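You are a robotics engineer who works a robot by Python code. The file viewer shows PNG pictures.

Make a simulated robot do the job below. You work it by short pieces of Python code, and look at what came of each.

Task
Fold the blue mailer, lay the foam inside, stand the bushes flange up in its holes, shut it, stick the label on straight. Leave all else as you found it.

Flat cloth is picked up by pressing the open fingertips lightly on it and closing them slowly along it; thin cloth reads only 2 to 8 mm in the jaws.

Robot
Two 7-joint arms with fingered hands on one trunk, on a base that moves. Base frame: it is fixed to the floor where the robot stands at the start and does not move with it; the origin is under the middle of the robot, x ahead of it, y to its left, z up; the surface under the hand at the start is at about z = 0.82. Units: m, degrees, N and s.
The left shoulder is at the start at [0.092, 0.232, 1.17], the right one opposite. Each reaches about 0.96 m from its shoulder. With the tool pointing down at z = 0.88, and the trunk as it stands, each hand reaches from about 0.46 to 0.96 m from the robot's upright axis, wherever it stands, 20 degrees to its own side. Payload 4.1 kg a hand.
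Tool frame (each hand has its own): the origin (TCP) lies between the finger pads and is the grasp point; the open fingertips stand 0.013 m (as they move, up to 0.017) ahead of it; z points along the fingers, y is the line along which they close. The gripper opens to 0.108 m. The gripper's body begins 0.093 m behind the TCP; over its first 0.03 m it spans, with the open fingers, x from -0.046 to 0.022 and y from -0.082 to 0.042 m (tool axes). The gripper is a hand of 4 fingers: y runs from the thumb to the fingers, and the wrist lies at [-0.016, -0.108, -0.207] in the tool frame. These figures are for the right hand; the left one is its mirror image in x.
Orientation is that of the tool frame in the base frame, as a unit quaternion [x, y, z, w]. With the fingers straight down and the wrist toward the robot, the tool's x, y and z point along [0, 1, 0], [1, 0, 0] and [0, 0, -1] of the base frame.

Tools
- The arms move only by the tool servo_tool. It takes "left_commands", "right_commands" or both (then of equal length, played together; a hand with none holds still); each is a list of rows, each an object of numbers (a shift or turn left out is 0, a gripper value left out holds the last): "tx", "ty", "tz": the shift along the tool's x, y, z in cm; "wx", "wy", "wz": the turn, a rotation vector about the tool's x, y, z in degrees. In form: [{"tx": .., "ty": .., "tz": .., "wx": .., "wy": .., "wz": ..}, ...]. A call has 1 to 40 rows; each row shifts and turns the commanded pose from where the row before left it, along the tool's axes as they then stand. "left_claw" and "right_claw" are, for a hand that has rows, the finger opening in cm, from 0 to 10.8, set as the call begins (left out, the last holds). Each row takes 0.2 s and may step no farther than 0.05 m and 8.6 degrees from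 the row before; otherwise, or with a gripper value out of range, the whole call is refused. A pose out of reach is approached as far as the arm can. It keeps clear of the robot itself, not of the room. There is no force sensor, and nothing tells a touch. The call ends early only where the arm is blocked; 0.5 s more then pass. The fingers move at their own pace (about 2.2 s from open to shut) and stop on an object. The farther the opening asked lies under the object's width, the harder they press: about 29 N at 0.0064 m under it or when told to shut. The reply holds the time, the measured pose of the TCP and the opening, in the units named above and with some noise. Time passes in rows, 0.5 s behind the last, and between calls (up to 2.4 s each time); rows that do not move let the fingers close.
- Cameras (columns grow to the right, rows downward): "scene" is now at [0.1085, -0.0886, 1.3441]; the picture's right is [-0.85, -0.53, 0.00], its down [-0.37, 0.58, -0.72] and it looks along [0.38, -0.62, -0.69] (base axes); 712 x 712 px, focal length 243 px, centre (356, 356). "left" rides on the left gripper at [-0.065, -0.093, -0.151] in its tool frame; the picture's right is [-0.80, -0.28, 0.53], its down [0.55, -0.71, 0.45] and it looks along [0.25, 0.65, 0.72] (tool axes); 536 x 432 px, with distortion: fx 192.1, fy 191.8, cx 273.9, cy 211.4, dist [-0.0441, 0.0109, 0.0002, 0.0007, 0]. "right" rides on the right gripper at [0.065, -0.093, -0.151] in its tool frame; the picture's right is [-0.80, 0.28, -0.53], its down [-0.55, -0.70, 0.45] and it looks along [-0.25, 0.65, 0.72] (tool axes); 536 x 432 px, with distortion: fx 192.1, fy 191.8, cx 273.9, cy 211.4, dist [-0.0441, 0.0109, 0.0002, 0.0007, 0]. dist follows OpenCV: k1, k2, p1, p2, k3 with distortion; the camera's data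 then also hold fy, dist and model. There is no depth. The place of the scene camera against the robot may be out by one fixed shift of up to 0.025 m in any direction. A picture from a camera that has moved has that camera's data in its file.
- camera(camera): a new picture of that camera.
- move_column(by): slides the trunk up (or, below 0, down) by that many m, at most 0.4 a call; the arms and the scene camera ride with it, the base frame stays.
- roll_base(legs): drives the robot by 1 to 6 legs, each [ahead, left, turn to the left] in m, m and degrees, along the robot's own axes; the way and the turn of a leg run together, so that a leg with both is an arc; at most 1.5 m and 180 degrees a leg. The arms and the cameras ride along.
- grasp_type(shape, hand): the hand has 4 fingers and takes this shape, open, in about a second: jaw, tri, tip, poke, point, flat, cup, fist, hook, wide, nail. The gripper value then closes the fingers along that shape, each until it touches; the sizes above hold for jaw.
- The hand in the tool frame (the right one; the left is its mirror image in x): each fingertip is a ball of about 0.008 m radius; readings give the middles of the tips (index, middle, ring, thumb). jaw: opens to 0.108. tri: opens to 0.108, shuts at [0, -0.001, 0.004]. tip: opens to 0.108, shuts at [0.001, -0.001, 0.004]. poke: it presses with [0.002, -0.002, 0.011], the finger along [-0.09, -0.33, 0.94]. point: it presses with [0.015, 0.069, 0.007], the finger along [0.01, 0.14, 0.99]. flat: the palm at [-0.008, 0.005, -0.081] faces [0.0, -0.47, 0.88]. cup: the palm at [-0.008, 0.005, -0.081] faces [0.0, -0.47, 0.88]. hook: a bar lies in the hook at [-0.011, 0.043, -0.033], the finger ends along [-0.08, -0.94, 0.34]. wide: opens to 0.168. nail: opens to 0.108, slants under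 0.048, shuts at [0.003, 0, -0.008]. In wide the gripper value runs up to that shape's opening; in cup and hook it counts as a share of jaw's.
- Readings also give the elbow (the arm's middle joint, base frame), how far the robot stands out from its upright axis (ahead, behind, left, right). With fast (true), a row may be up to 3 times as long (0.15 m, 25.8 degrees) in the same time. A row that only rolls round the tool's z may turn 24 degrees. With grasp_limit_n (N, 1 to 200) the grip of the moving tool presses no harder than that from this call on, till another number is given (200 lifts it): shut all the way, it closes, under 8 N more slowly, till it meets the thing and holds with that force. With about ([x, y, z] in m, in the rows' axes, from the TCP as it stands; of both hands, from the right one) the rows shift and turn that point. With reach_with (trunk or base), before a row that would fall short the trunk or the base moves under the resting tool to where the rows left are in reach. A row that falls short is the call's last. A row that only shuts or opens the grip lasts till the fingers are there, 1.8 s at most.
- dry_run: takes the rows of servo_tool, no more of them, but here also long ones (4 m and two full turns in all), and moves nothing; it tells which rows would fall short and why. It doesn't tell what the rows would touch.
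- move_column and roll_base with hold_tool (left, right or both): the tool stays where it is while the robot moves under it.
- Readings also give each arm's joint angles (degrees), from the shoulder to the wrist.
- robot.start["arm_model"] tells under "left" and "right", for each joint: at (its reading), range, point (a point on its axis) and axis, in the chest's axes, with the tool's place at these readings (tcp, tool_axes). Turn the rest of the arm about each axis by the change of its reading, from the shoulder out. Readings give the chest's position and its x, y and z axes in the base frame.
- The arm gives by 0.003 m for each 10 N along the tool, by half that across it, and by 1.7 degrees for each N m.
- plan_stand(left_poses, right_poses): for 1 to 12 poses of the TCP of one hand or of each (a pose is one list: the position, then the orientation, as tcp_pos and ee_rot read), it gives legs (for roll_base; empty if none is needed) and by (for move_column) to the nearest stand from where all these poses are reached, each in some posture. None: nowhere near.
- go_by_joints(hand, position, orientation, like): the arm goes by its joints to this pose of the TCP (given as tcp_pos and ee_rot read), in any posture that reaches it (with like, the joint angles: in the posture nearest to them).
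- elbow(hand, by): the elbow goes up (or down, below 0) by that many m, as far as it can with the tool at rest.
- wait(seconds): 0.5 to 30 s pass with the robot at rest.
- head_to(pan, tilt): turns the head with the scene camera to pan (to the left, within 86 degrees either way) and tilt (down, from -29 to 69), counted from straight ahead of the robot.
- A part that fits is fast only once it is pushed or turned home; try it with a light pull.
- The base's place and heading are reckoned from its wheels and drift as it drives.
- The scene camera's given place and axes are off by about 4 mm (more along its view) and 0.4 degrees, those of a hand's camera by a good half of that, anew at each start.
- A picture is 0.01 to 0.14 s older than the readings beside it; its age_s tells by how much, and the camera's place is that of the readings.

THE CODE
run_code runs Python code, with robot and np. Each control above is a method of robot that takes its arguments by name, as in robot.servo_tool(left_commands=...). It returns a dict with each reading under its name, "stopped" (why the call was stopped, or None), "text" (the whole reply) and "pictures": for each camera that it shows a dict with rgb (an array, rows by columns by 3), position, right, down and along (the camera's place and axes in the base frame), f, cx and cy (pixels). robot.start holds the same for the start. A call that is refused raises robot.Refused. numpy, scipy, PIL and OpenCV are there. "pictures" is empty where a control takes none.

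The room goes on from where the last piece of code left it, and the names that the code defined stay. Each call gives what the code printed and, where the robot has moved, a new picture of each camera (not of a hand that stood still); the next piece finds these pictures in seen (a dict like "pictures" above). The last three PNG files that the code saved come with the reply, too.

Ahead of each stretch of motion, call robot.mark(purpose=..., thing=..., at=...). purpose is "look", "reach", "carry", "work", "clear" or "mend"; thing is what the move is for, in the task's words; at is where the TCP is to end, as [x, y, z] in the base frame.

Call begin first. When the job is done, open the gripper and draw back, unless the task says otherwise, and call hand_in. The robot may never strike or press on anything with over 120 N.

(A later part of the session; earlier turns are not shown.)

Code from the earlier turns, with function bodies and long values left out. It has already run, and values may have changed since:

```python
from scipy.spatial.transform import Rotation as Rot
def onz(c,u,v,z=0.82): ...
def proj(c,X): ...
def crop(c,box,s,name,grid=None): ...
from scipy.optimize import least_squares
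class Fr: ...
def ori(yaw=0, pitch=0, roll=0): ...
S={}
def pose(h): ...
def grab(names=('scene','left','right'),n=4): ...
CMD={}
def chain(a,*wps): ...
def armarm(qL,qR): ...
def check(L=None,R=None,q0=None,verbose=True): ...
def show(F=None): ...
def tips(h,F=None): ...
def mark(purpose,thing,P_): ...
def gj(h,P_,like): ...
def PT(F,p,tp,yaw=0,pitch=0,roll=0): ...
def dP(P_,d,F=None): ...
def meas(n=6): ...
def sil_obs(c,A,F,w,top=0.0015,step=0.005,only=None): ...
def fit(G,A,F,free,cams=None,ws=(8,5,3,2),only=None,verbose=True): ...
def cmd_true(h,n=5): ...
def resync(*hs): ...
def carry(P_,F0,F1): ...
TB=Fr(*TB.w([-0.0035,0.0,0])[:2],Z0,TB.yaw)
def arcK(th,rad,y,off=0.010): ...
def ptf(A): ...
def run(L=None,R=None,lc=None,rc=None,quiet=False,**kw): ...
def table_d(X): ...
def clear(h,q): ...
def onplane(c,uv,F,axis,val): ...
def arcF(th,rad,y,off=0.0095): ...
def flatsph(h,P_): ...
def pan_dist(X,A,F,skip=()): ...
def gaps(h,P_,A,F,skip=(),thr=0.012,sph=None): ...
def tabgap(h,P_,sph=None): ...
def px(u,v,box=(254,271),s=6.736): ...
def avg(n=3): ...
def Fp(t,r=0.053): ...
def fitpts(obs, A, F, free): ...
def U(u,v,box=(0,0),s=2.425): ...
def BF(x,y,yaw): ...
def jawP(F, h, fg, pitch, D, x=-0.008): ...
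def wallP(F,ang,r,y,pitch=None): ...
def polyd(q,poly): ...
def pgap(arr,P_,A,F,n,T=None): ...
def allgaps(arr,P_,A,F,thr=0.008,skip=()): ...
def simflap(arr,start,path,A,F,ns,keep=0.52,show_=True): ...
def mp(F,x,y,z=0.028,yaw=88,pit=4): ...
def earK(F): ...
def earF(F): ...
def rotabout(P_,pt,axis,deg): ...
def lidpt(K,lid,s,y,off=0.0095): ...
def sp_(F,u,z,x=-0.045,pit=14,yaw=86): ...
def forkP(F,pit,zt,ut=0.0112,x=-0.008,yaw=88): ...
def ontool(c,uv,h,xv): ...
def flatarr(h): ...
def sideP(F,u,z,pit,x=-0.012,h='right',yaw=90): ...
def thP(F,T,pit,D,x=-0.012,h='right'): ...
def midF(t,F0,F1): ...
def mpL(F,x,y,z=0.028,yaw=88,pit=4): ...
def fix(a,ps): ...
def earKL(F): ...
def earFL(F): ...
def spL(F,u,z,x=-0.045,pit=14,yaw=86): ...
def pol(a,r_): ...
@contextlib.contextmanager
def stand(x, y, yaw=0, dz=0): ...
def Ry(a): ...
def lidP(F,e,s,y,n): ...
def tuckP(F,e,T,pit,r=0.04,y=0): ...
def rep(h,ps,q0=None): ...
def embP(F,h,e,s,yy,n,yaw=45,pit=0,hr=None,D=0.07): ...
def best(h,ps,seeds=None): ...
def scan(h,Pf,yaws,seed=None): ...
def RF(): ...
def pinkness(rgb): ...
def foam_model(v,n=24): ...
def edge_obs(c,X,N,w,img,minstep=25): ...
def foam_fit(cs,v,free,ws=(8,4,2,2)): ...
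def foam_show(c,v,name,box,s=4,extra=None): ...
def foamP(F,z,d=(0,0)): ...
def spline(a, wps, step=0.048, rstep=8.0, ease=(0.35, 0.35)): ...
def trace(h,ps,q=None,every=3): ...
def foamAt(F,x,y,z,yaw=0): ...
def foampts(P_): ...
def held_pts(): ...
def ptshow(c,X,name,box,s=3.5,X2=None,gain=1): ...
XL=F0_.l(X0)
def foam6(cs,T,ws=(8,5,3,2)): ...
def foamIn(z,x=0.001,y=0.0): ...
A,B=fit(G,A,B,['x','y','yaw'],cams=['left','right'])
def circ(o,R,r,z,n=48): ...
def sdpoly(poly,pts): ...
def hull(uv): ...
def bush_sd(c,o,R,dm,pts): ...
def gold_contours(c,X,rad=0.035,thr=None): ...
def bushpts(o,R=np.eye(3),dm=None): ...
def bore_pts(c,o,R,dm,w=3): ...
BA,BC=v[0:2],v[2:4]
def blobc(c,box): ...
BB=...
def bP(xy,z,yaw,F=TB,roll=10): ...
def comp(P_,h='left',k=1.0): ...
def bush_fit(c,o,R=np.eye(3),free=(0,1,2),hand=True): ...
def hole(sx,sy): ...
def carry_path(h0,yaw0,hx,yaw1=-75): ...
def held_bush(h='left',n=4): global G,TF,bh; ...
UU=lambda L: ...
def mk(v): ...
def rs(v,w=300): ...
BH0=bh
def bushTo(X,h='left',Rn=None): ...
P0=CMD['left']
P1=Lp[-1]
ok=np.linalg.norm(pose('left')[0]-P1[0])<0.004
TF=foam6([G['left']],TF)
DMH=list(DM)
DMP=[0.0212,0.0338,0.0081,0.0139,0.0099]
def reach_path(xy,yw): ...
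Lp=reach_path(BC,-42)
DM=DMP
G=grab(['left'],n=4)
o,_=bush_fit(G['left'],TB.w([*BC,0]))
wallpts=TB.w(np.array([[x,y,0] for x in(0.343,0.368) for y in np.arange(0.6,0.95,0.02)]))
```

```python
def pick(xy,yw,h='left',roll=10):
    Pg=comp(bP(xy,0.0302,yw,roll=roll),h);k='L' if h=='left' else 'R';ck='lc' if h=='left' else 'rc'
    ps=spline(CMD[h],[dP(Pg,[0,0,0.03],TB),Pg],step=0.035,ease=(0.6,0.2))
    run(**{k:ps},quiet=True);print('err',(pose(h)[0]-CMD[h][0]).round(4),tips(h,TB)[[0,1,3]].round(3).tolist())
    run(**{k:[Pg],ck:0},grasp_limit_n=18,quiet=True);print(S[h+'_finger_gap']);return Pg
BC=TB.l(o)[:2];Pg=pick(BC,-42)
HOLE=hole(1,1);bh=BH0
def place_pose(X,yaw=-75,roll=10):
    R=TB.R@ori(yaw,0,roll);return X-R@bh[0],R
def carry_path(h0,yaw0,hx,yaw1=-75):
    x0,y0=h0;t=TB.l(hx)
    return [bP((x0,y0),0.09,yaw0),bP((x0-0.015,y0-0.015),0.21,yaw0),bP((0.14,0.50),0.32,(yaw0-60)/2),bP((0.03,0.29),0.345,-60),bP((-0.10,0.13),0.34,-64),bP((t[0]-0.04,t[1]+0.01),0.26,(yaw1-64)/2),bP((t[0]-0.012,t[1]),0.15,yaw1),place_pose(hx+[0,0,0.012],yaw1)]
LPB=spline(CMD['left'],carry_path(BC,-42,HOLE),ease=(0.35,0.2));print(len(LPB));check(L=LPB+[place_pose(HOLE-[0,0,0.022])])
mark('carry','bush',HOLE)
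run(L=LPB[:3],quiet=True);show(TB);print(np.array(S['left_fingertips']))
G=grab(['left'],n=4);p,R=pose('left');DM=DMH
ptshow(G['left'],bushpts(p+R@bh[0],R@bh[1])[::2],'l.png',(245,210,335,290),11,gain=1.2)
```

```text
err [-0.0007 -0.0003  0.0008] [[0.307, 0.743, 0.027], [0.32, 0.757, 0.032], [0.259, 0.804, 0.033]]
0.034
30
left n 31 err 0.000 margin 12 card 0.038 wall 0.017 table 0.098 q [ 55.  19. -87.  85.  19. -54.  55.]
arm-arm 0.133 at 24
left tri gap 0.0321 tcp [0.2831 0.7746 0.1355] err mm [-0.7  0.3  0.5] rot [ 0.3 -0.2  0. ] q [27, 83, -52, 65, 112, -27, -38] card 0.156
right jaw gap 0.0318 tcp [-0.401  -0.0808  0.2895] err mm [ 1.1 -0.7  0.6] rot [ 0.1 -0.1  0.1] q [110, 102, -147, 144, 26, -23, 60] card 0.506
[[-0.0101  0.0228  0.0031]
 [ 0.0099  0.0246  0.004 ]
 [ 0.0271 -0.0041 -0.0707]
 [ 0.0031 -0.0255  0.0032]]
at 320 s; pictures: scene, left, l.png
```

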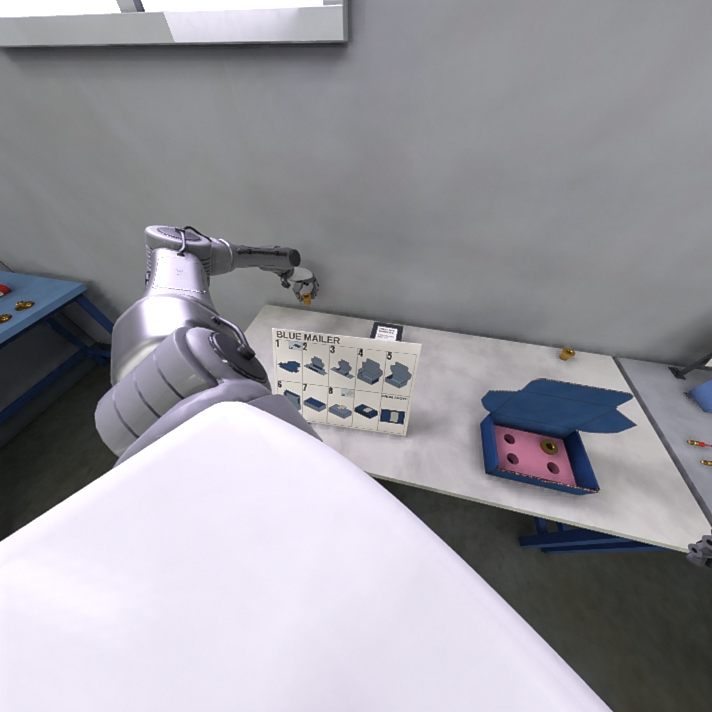

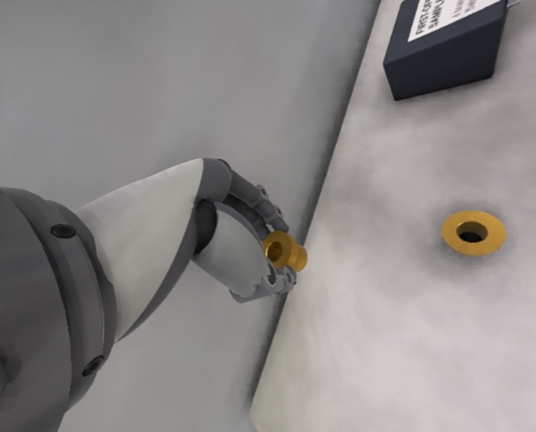

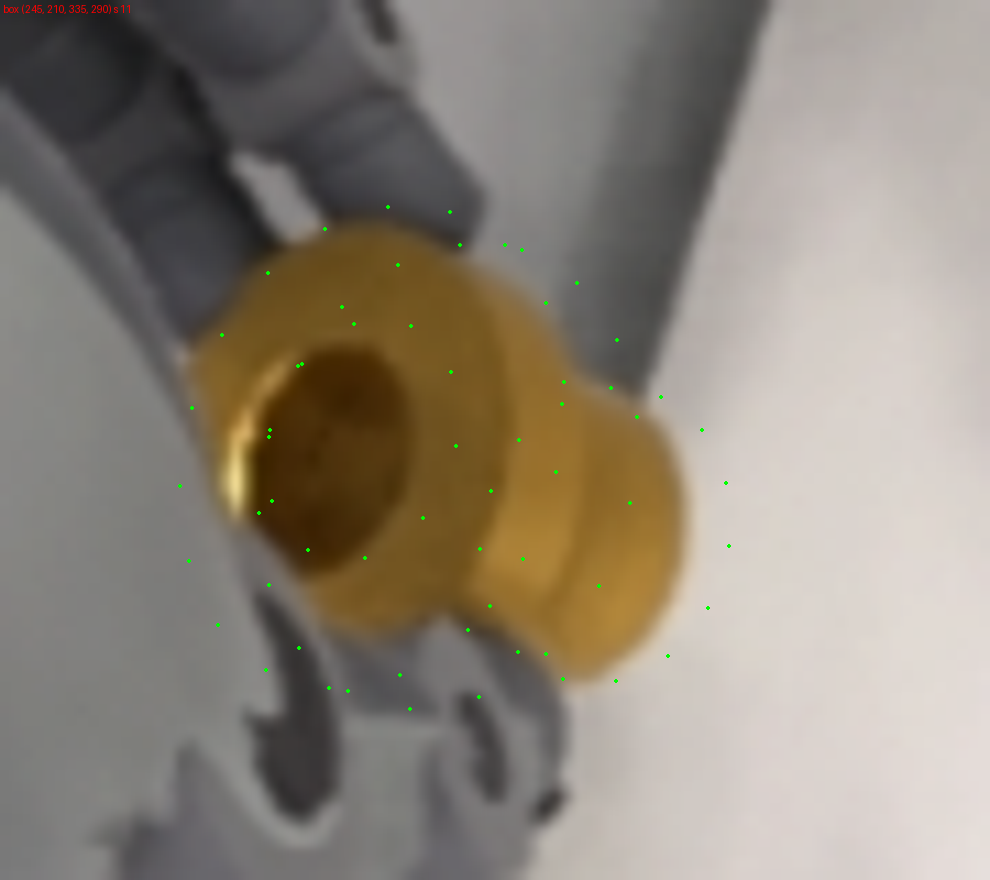

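```python
bh=(BH0[0]+[0.0025,0,-0.0008],BH0[1])
LPB2=spline(LPB[2],carry_path(BC,-42,HOLE)[1:],ease=(0.7,0.2));trace('left',LPB2,every=4)
run(L=LPB2[:-5],quiet=True);print(TB.l(S['left_elbow']));q=check(L=LPB2[-5:]+[place_pose(HOLE-[0,0,0.022])])
```

```text
0 [0.28 0.77 0.18] e 0.000 mg 54 [0.172 0.023 0.226] elbow [-0.12  0.85  0.53] [ 28.  89. -53.  72. 110. -27. -32.]
4 [0.21 0.65 0.29] e 0.000 mg 39 [0.18  0.094 0.337] elbow [-0.16  0.87  0.62] [ 33. 103. -57. 105.  82. -27.   8.]
8 [0.13 0.48 0.33] e 0.000 mg 19 [0.15  0.177 0.376] elbow [-0.13  0.85  0.59] [ 40.  96. -51. 125.  59. -46.  35.]
12 [0.04 0.31 0.35] e 0.000 mg 12 [0.096 0.267 0.398] elbow [-0.05  0.74  0.52] [ 54.  74. -54. 132.  52. -70.  45.]
16 [-0.07  0.17  0.35] e 0.000 mg 13 [0.154 0.306 0.395] elbow [-0.01  0.57  0.49] [ 67.  49. -65. 131.  45. -86.  60.]
20 [-0.16  0.03  0.27] e 0.000 mg 30 [0.121 0.344 0.318] elbow [-0.05  0.43  0.45] [ 71.  26. -78. 114.  36. -81.  64.]
24 [-0.13  0.02  0.11] e 0.000 mg 46 [0.052 0.371 0.159] elbow [-0.08  0.44  0.37] [ 60.  23. -86.  95.  24. -60.  57.]
26 [-0.12  0.02  0.08] e 0.000 mg 44 [0.042 0.381 0.131] elbow [-0.09  0.44  0.36] [ 58.  21. -86.  91.  22. -57.  56.]
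[-0.0642  0.4341  0.4176]
left n 6 err 0.000 margin 40 card 0.036 wall 0.361 table 0.099 q [ 54.  19. -85.  86.  19. -55.  54.]
arm-arm 0.150 at 0
at 325 s; pictures: scene, left
```

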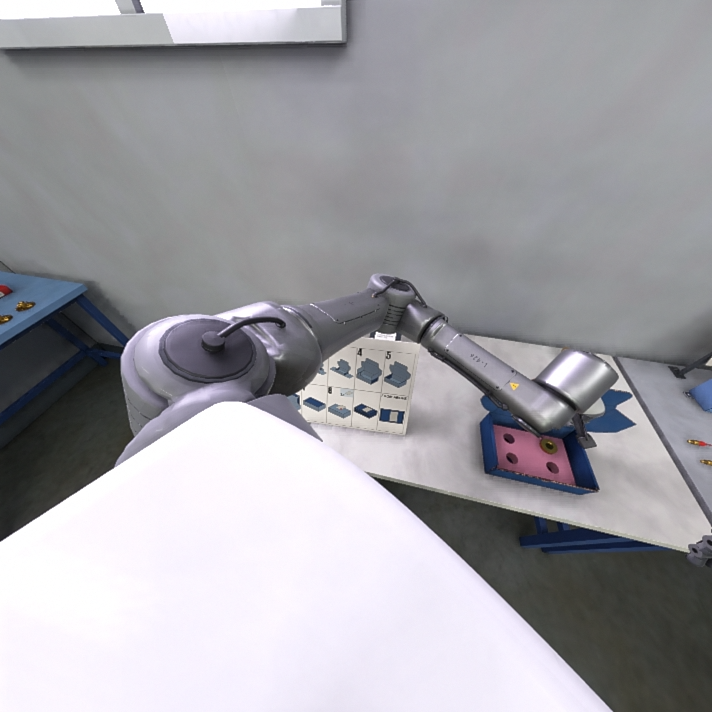

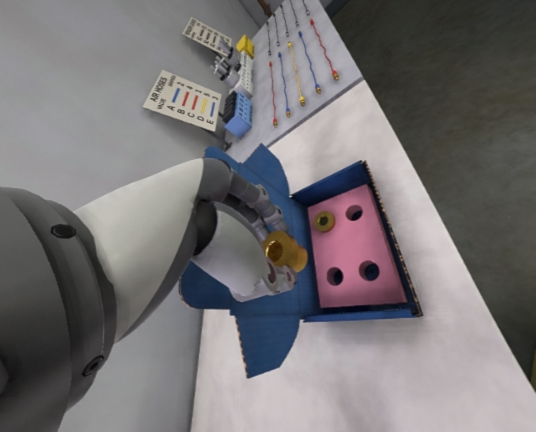

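```python
Lp=spline(CMD['left'],[comp(place_pose(HOLE+[-0.004,0.003,0.05],-68)),comp(place_pose(HOLE+[0,0,0.005],-68))],ease=(0.7,0.2))
check(L=Lp+[place_pose(HOLE-[0,0,0.022],-68)])
run(L=Lp)
def mouth(sx,sy,h='left',box=(245,210,335,290)):
    global G,TF,HOLE
    G=grab(['left','right'],n=4);c=G[h];p,R=pose(h);TF=foam6([c],TF);HOLE=hole(sx,sy);oH,RH=p+R@bh[0],R@bh[1]
    print('bush bottom rel hole',B.R.T@(oH-HOLE))
    ptshow(c,bushpts(oH,RH)[::2],'l.png',box,11,gain=1.5,X2=TF[0]+XL@TF[1].T)
    o=G['right' if h=='left' else 'left'];uv=proj(o,HOLE+[0,0,0.015])[0].astype(int)
    if 30<uv[0]<500 and 30<uv[1]<400: crop(o,(uv[0]-30,uv[1]-28,uv[0]+30,uv[1]+28),14,'r.png')
mouth(1,1)
```

```text
left n 7 err 0.000 margin 39 card 0.040 wall 0.362 table 0.099 q [ 54.  18. -85.  86.  17. -60.  60.]
arm-arm 0.138 at 0
left tri gap 0.031 tcp [0.0179 0.0474 0.0739] err mm [ 1.4 -0.6  0.1] rot [ 0.2 -0.1  0.2] q [56, 19, -85, 89, 19, -62, 61] card 0.042
right jaw gap 0.0318 tcp [-0.2572 -0.0547  0.2881] err mm [-0.3 -2.5 -0.8] rot [ 0.1  0.1 -0.1] q [109, 102, -147, 144, 25, -23, 61] card 0.509
n [86] med 0.11
bush bottom rel hole [-0.0025 -0.0018  0.0049]
at 327 s; pictures: scene, left, l.png, r.png
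```

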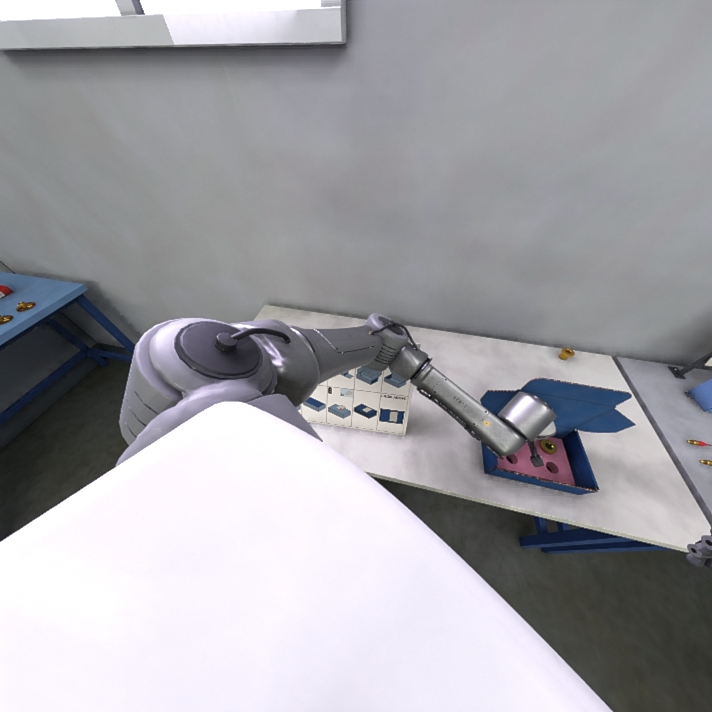

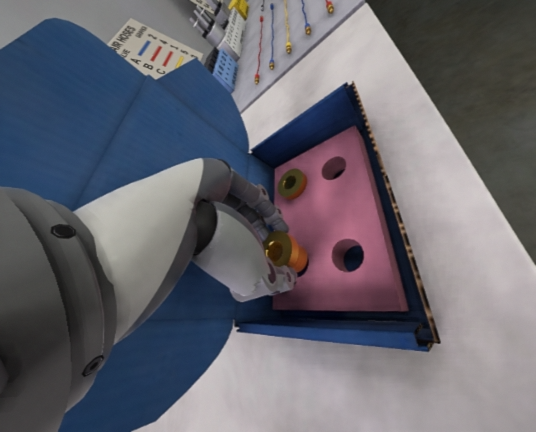

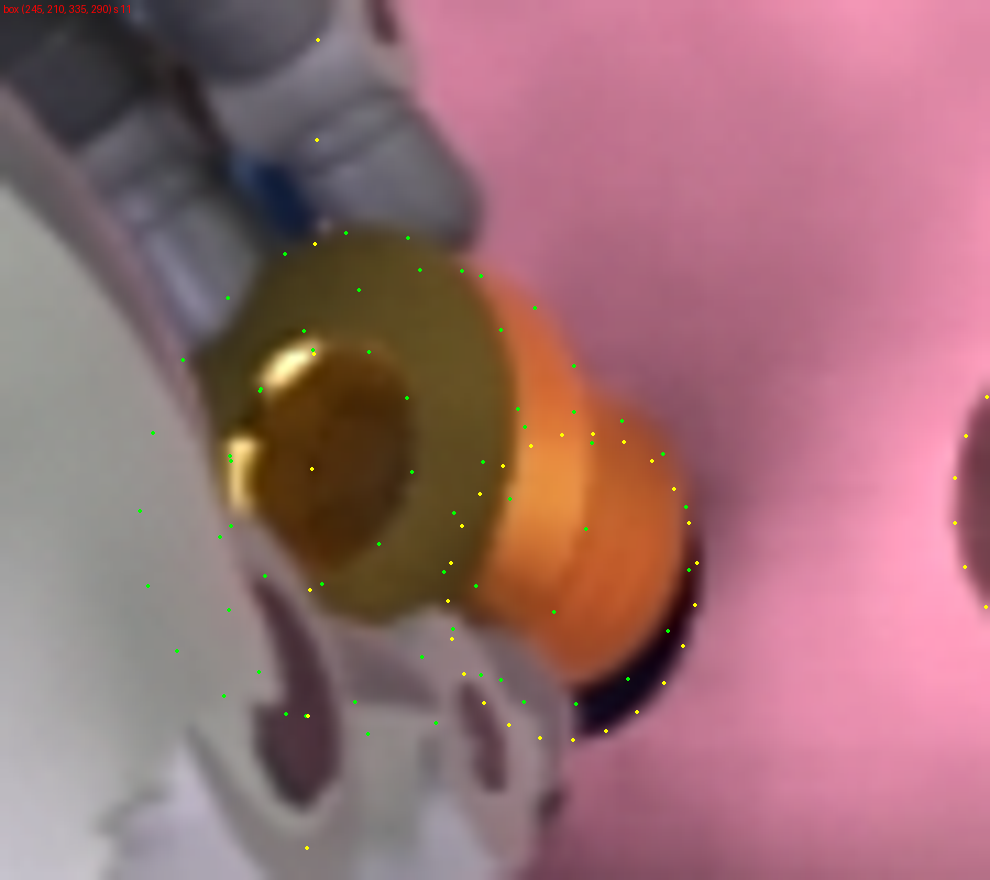

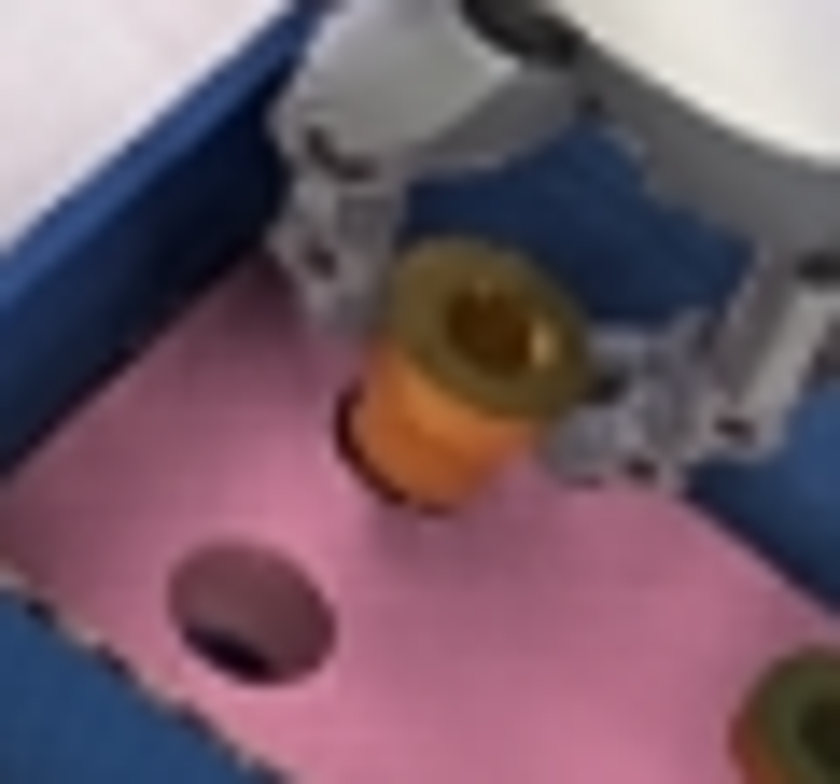

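```python
def bottom_off(pts,c,dz,box=(245,210),s=11):
    X=np.array([onz(c,*U(u,v,box,s),HOLE[2]+dz) for u,v in pts])
    r=least_squares(lambda d:np.linalg.norm(X[:,:2]-HOLE[:2]-d,axis=1)-0.0144,[0,0],x_scale=0.01);d=np.r_[r.x,0];print('offset',(B.R.T@d).round(4),np.abs(r.fun).max().round(4));return d
def insert(d,dz,h='left',away=(-1,0.3),look=True):
    k='L' if h=='left' else 'R';ck='lc' if h=='left' else 'rc'
    P0=(CMD[h][0]-d,CMD[h][1]);ps=[dP(P0,[0,0,-z]) for z in(dz-0.003,dz+0.005,dz+0.014,dz+0.022)]
    mark('carry','bush',ps[-1]);run(**{k:ps},quiet=True);P1=ps[-1];e=pose(h)[0]-P1[0];print('err',B.R.T@e)
    if np.linalg.norm(e)>0.0045: return False
    mark('clear','bush',dP(P1,[-0.01,0.003,0.06]));run(**{k:[P1],ck:4.7},quiet=True)
    run(**{k:[dP(P1,[0,0,0.01]),dP(P1,[0.003*away[0],0.003*away[1],0.035]),dP(P1,[0.012*away[0],0.012*away[1],0.07])]});return True
d=bottom_off([(620,398),(668,445),(688,510),(678,585),(640,650),(585,683)],G['left'],0.005)
print(insert(d,0.005))
G=grab(['left','right'],n=4)
TF=foam6([G['left']],TF);print('foam',B.l(TF[0]),Rot.from_matrix(B.R.T@TF[1]).as_rotvec(degrees=True))
crop(G['left'],(245,130,440,340),5,'l.png');crop(G['right'],(195,140,295,230),10,'r.png')
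```

```text
offset [-0.0032 -0.0036  0.    ] 0.0003
err [ 0.0025 -0.0001  0.001 ]
left tri gap 0.0466 tcp [0.0099 0.0558 0.1182] err mm [2.3 0.5 1.4] rot [ 0.  -0.1  0.2] q [58, 22, -83, 97, 21, -68, 61] card 0.045
right jaw gap 0.0318 tcp [-0.2572 -0.0546  0.2883] err mm [-0.3 -2.4 -0.6] rot [0. 0. 0.] q [110, 102, -147, 144, 26, -23, 60] card 0.509
True
n [96] med 0.11
foam [-0.0064  0.0009  0.0035] [ 0.0403  0.0235 -0.8137]
at 331 s; pictures: scene, left, l.png, r.png
```

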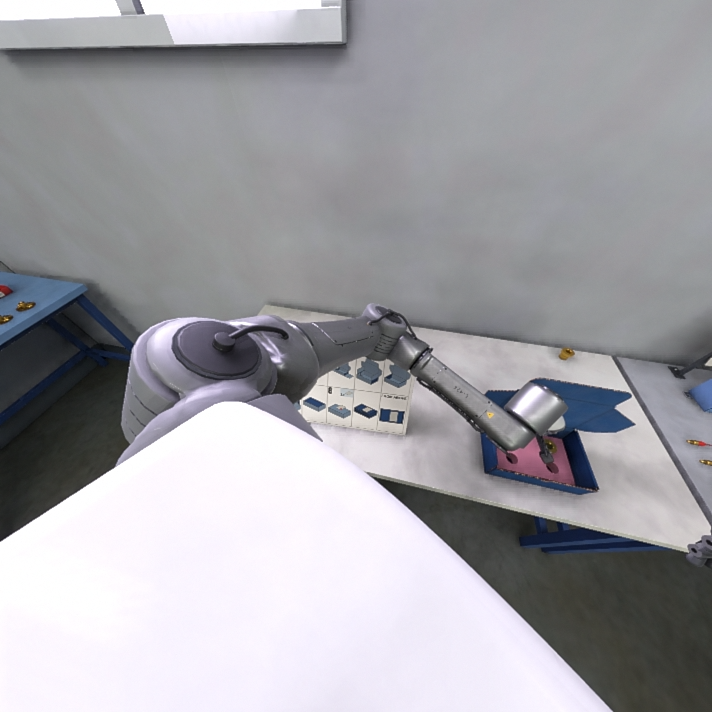

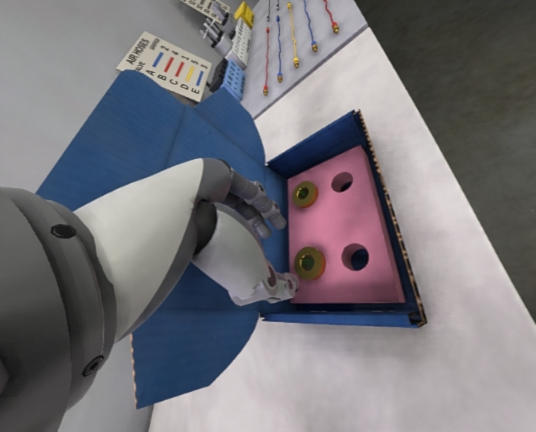

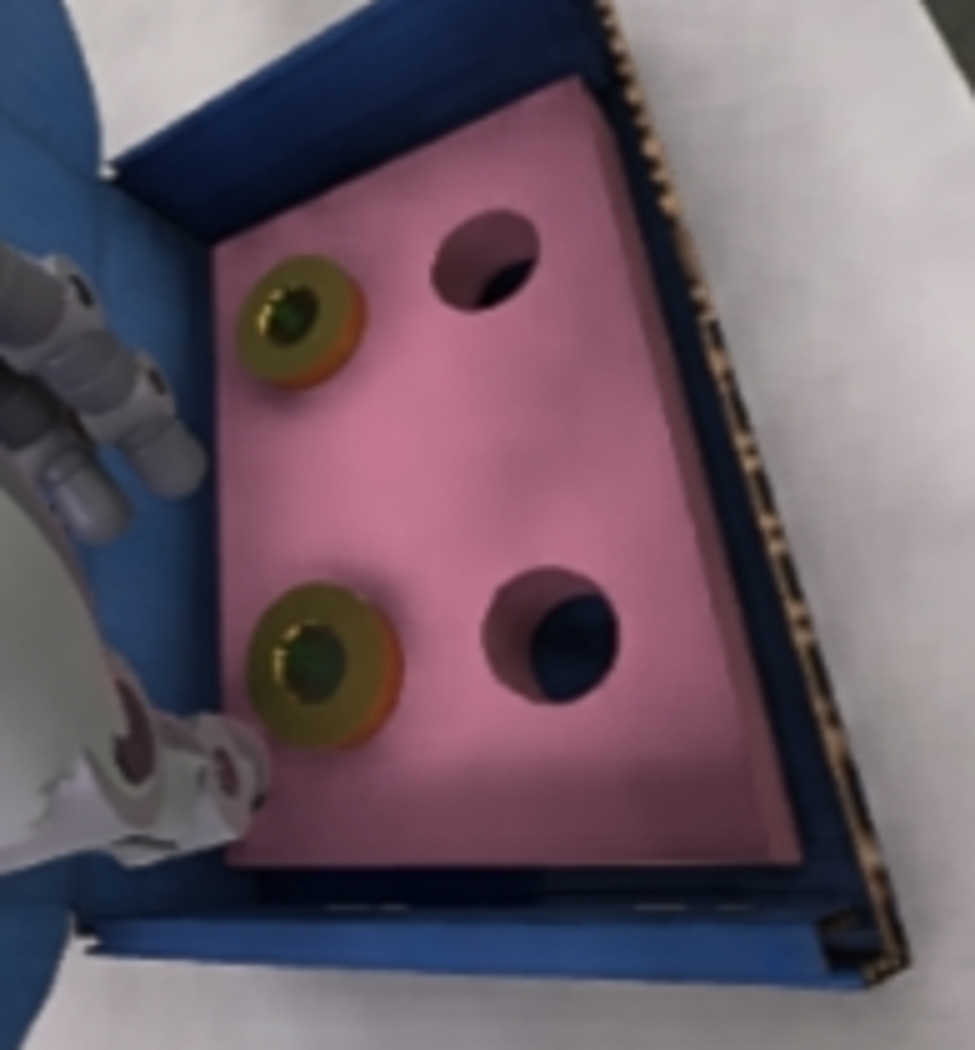

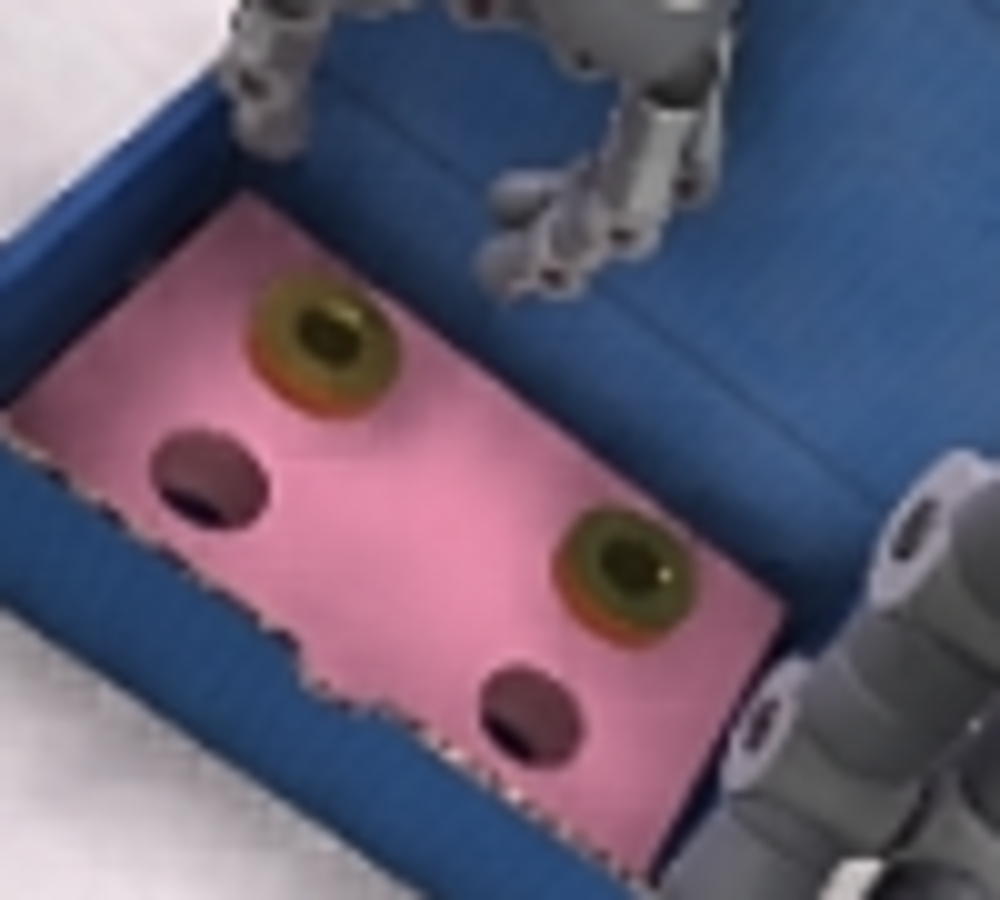

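```python
t=TB.l(CMD['left'][0])
Lp=spline(CMD['left'],[bP((t[0]-0.025,t[1]+0.015),0.24,-66),bP((-0.10,0.14),0.325,-62),bP((0.03,0.30),0.335,-60),bP((0.14,0.52),0.31,-66),bP((BB[0]+0.005,BB[1]-0.015),0.21,-75),bP(BB,0.11,-75)])
check(L=Lp+chain(Lp[-1],bP(BB,0.03,-75)))
mark('reach','bush',TB.w([*BB,0.03]))
run(L=Lp,lc=6.0,quiet=True);show(TB);print(TB.l(S['left_elbow']))
DM=DMP
G=grab(['left'],n=5);GD3=G;o,_=bush_fit(G['left'],TB.w([*BB,0]));print(TB.l(o))
check(L=chain(CMD['left'],(bP(BB,0.03,-75),0.02)))
ptshow(G['left'],bushpts(o),'l.png',(180,60,500,400),3.3)
```

```text
left n 26 err 0.000 margin 10 card 0.050 wall 0.163 table 0.084 q [ 16.  81. -51.  76. 136. -28. -86.]
arm-arm 0.128 at 2
left tri gap 0.0582 tcp [0.1523 0.704  0.1152] err mm [0.2 0.3 1.7] rot [ 0.1 -0.2 -0.3] q [20, 92, -55, 87, 139, -27, -80] card 0.058
right jaw gap 0.0318 tcp [-0.4012 -0.0805  0.2898] err mm [ 0.9 -0.4  0.9] rot [-0.1 -0.1 -0. ] q [109, 102, -147, 144, 26, -23, 61] card 0.505
[-0.1477  0.8672  0.5507]
bush fit 100 32 0.14
[ 0.1562  0.703  -0.0022]
left n 4 err 0.000 margin 27 card 0.061 wall 0.170 table 0.082 q [ 13.  80. -46.  78. 130. -29. -81.]
arm-arm 0.841 at 3
at 337 s; pictures: scene, left, l.png
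```

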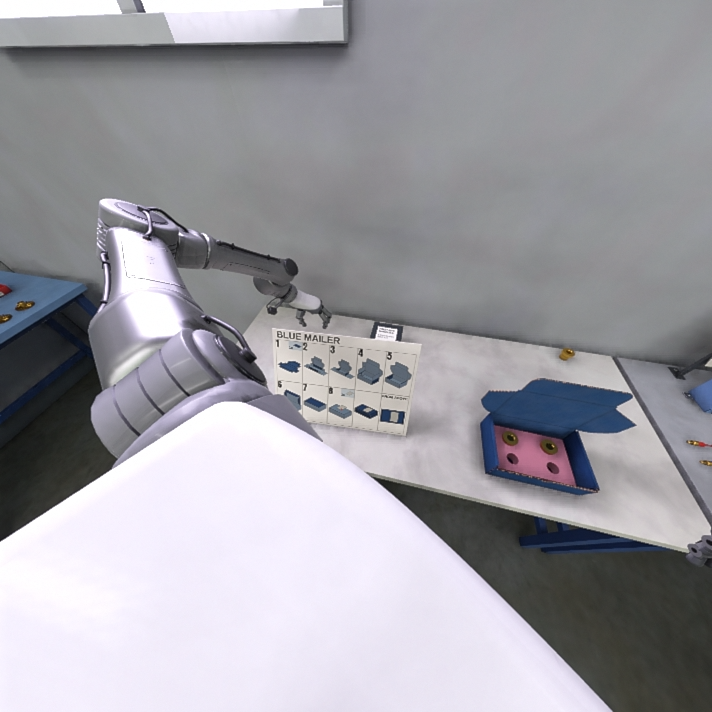

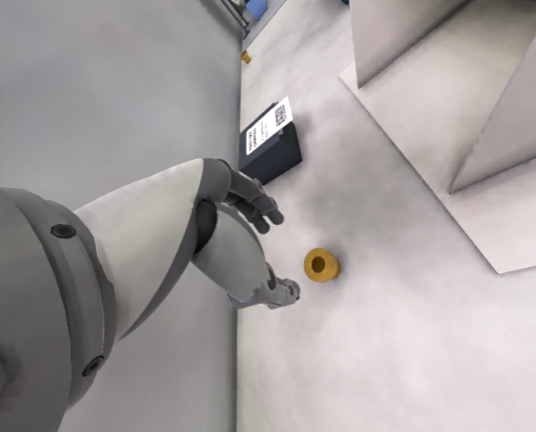

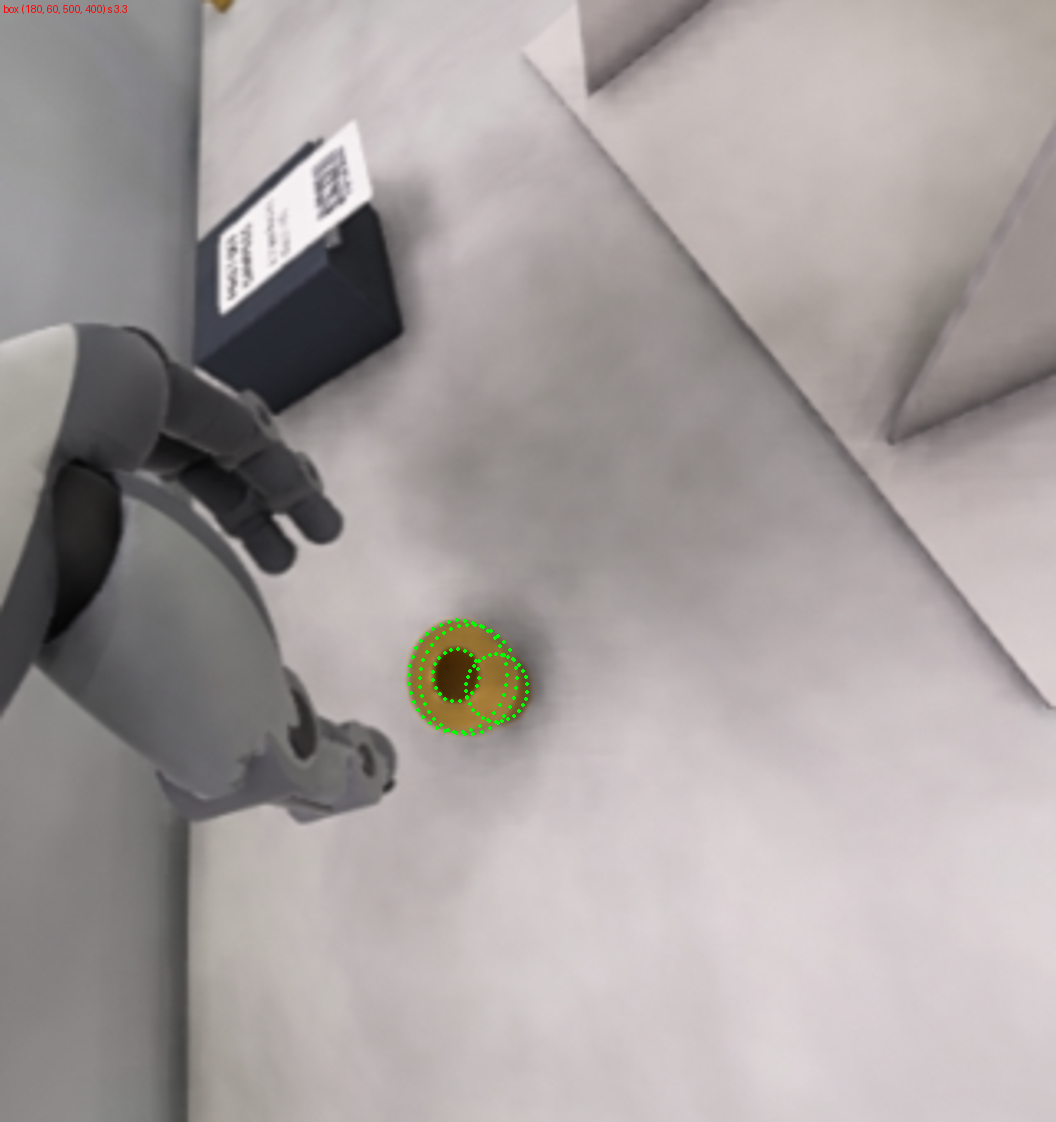

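```python
o,_=bush_fit(G['left'],TB.w([*TB.l(o)[:2],0]),free=(0,1));BB=TB.l(o)[:2];print(BB)
Pg=pick(BB,-75)
assert 0.029<S['left_finger_gap']<0.042
HOLE=hole(-1,1);bh=(BH0[0]+[0.0012,0,-0.0004],BH0[1]);DM=DMH;t=TB.l(HOLE)
wps=[bP(BB,0.09,-75),bP((BB[0]+0.005,BB[1]-0.015),0.21,-75),bP((0.14,0.52),0.32,-66),bP((0.03,0.30),0.345,-60),bP((-0.10,0.14),0.34,-62),bP((t[0]-0.012,t[1]+0.01),0.25,-65),bP((t[0]-0.003,t[1]),0.14,-68),place_pose(HOLE+[0,0,0.007],-68)]
LPB=spline(CMD['left'],wps,ease=(0.35,0.2));check(L=LPB+[place_pose(HOLE-[0,0,0.022],-68)])
mark('carry','bush',HOLE)
run(L=LPB[:3],quiet=True);print(S['left_finger_gap']);assert 0.028<S['left_finger_gap']<0.042
run(L=LPB[3:])
mouth(-1,1)
```

```text
bush fit 100 32 0.18
[0.1551 0.7037]
err [ 0.0002 -0.0003 -0.0004] [[0.155, 0.665, 0.026], [0.174, 0.67, 0.029], [0.148, 0.741, 0.029]]
0.0325
left n 29 err 0.000 margin 11 card 0.048 wall 0.163 table 0.098 q [ 56.  16. -91.  90.  15. -64.  69.]
arm-arm 0.111 at 22
0.0323
left tri gap 0.0315 tcp [-0.0347  0.0499  0.0802] err mm [ 1.7 -0.7  2.9] rot [ 0.1  0.  -0.1] q [57, 17, -89, 95, 17, -68, 67] card 0.047
right jaw gap 0.0318 tcp [-0.2571 -0.0544  0.2881] err mm [-0.2 -2.2 -0.8] rot [0. 0. 0.] q [110, 102, -148, 145, 26, -23, 60] card 0.508
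n [75] med 0.19
bush bottom rel hole [ 0.0027 -0.0012  0.0103]
at 347 s; pictures: scene, left, l.png, r.png
```

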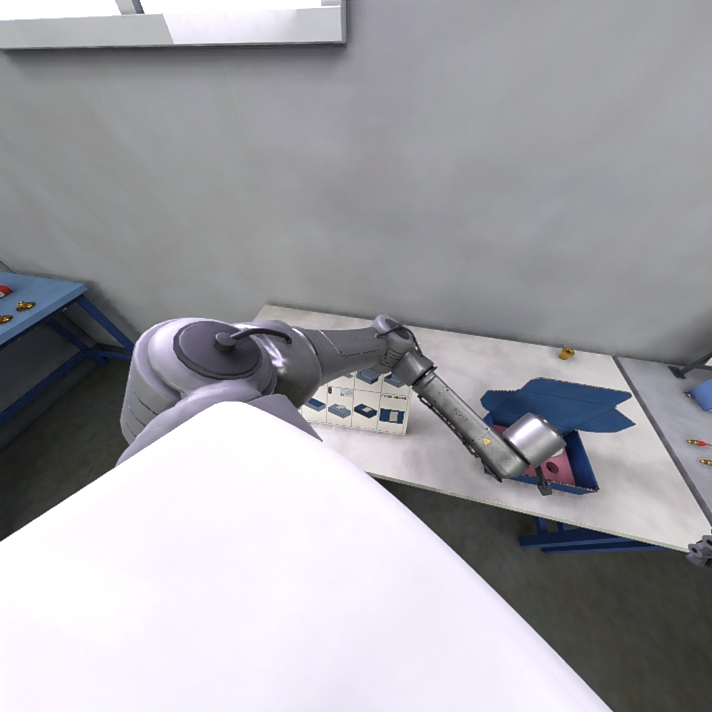

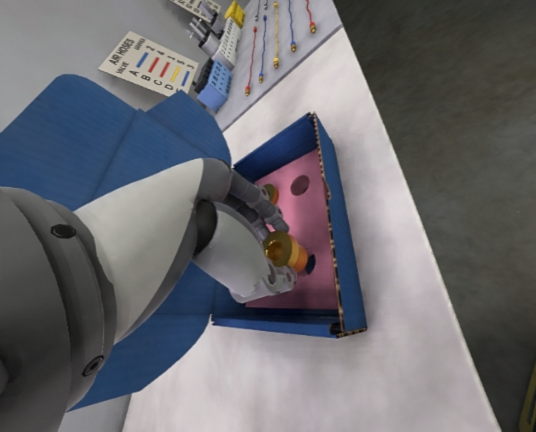

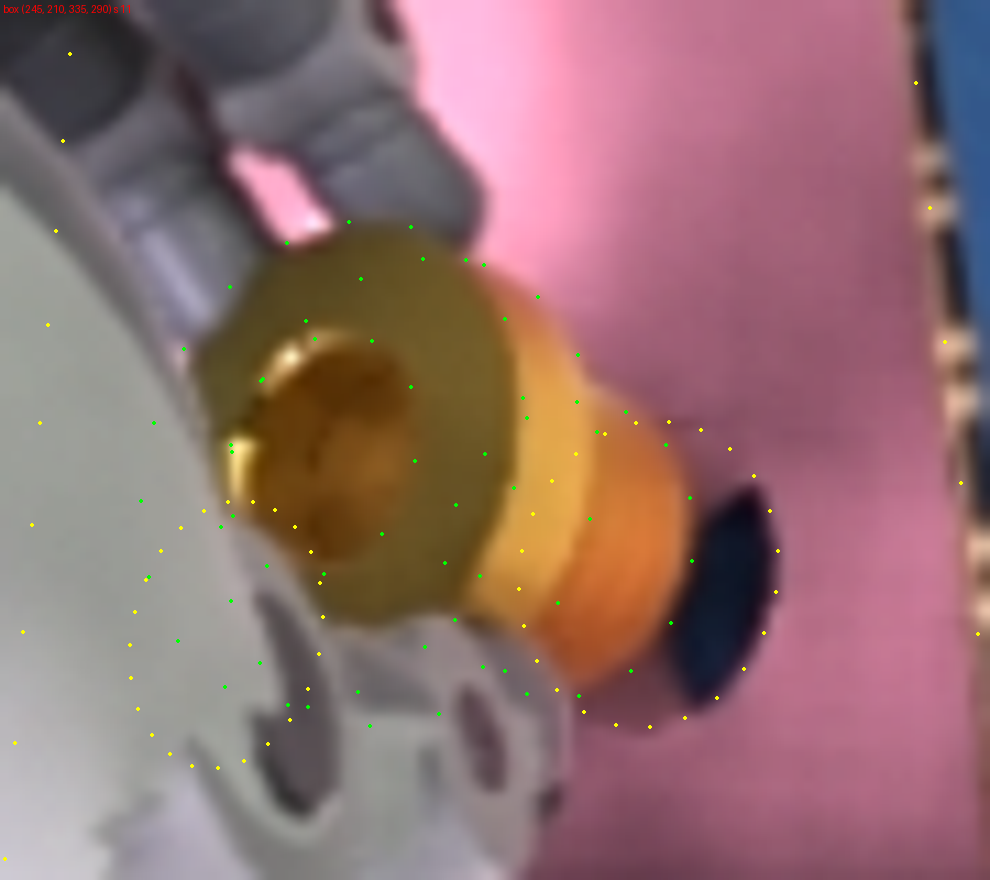

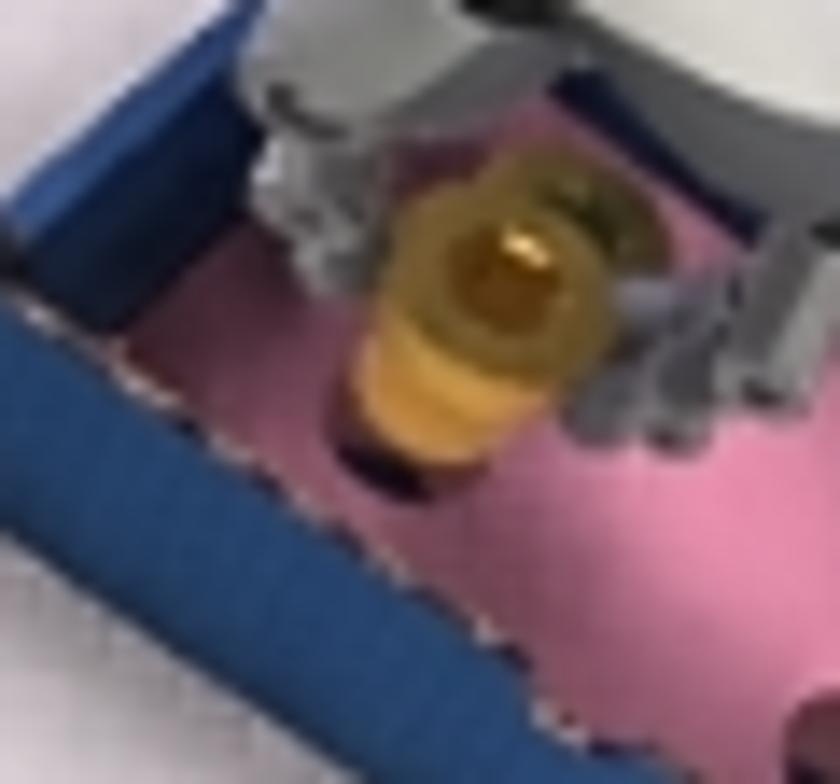

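```python
d=bottom_off([(625,403),(670,448),(690,510),(680,585),(642,650),(585,683)],G['left'],0.0103)
print(insert(d,0.0103,away=(0,0.5)))
G=grab(['left','right'],n=4)
TF=foam6([G['left']],TF);print('foam',B.l(TF[0]),Rot.from_matrix(B.R.T@TF[1]).as_rotvec(degrees=True))
crop(G['left'],(215,130,410,340),5,'l.png');crop(G['right'],(195,140,295,230),10,'r.png')
```

```text
offset [ 0.0025 -0.0021  0.    ] 0.0001
err [ 0.0004 -0.0004  0.0021]
left tri gap 0.0468 tcp [-0.0372  0.0586  0.1171] err mm [ 1.8 -0.2  2.1] rot [-0.  -0.  -0.1] q [58, 19, -86, 101, 19, -72, 67] card 0.049
right jaw gap 0.0318 tcp [-0.2573 -0.0541  0.2881] err mm [-0.4 -2.  -0.8] rot [ 0.  -0.  -0.1] q [110, 102, -148, 144, 26, -23, 60] card 0.508
True
n [74] med 0.69
foam [-0.0149  0.0082  0.0199] [ 7.6598 -5.5434  1.5701]
at 351 s; pictures: scene, left, l.png, r.png
```

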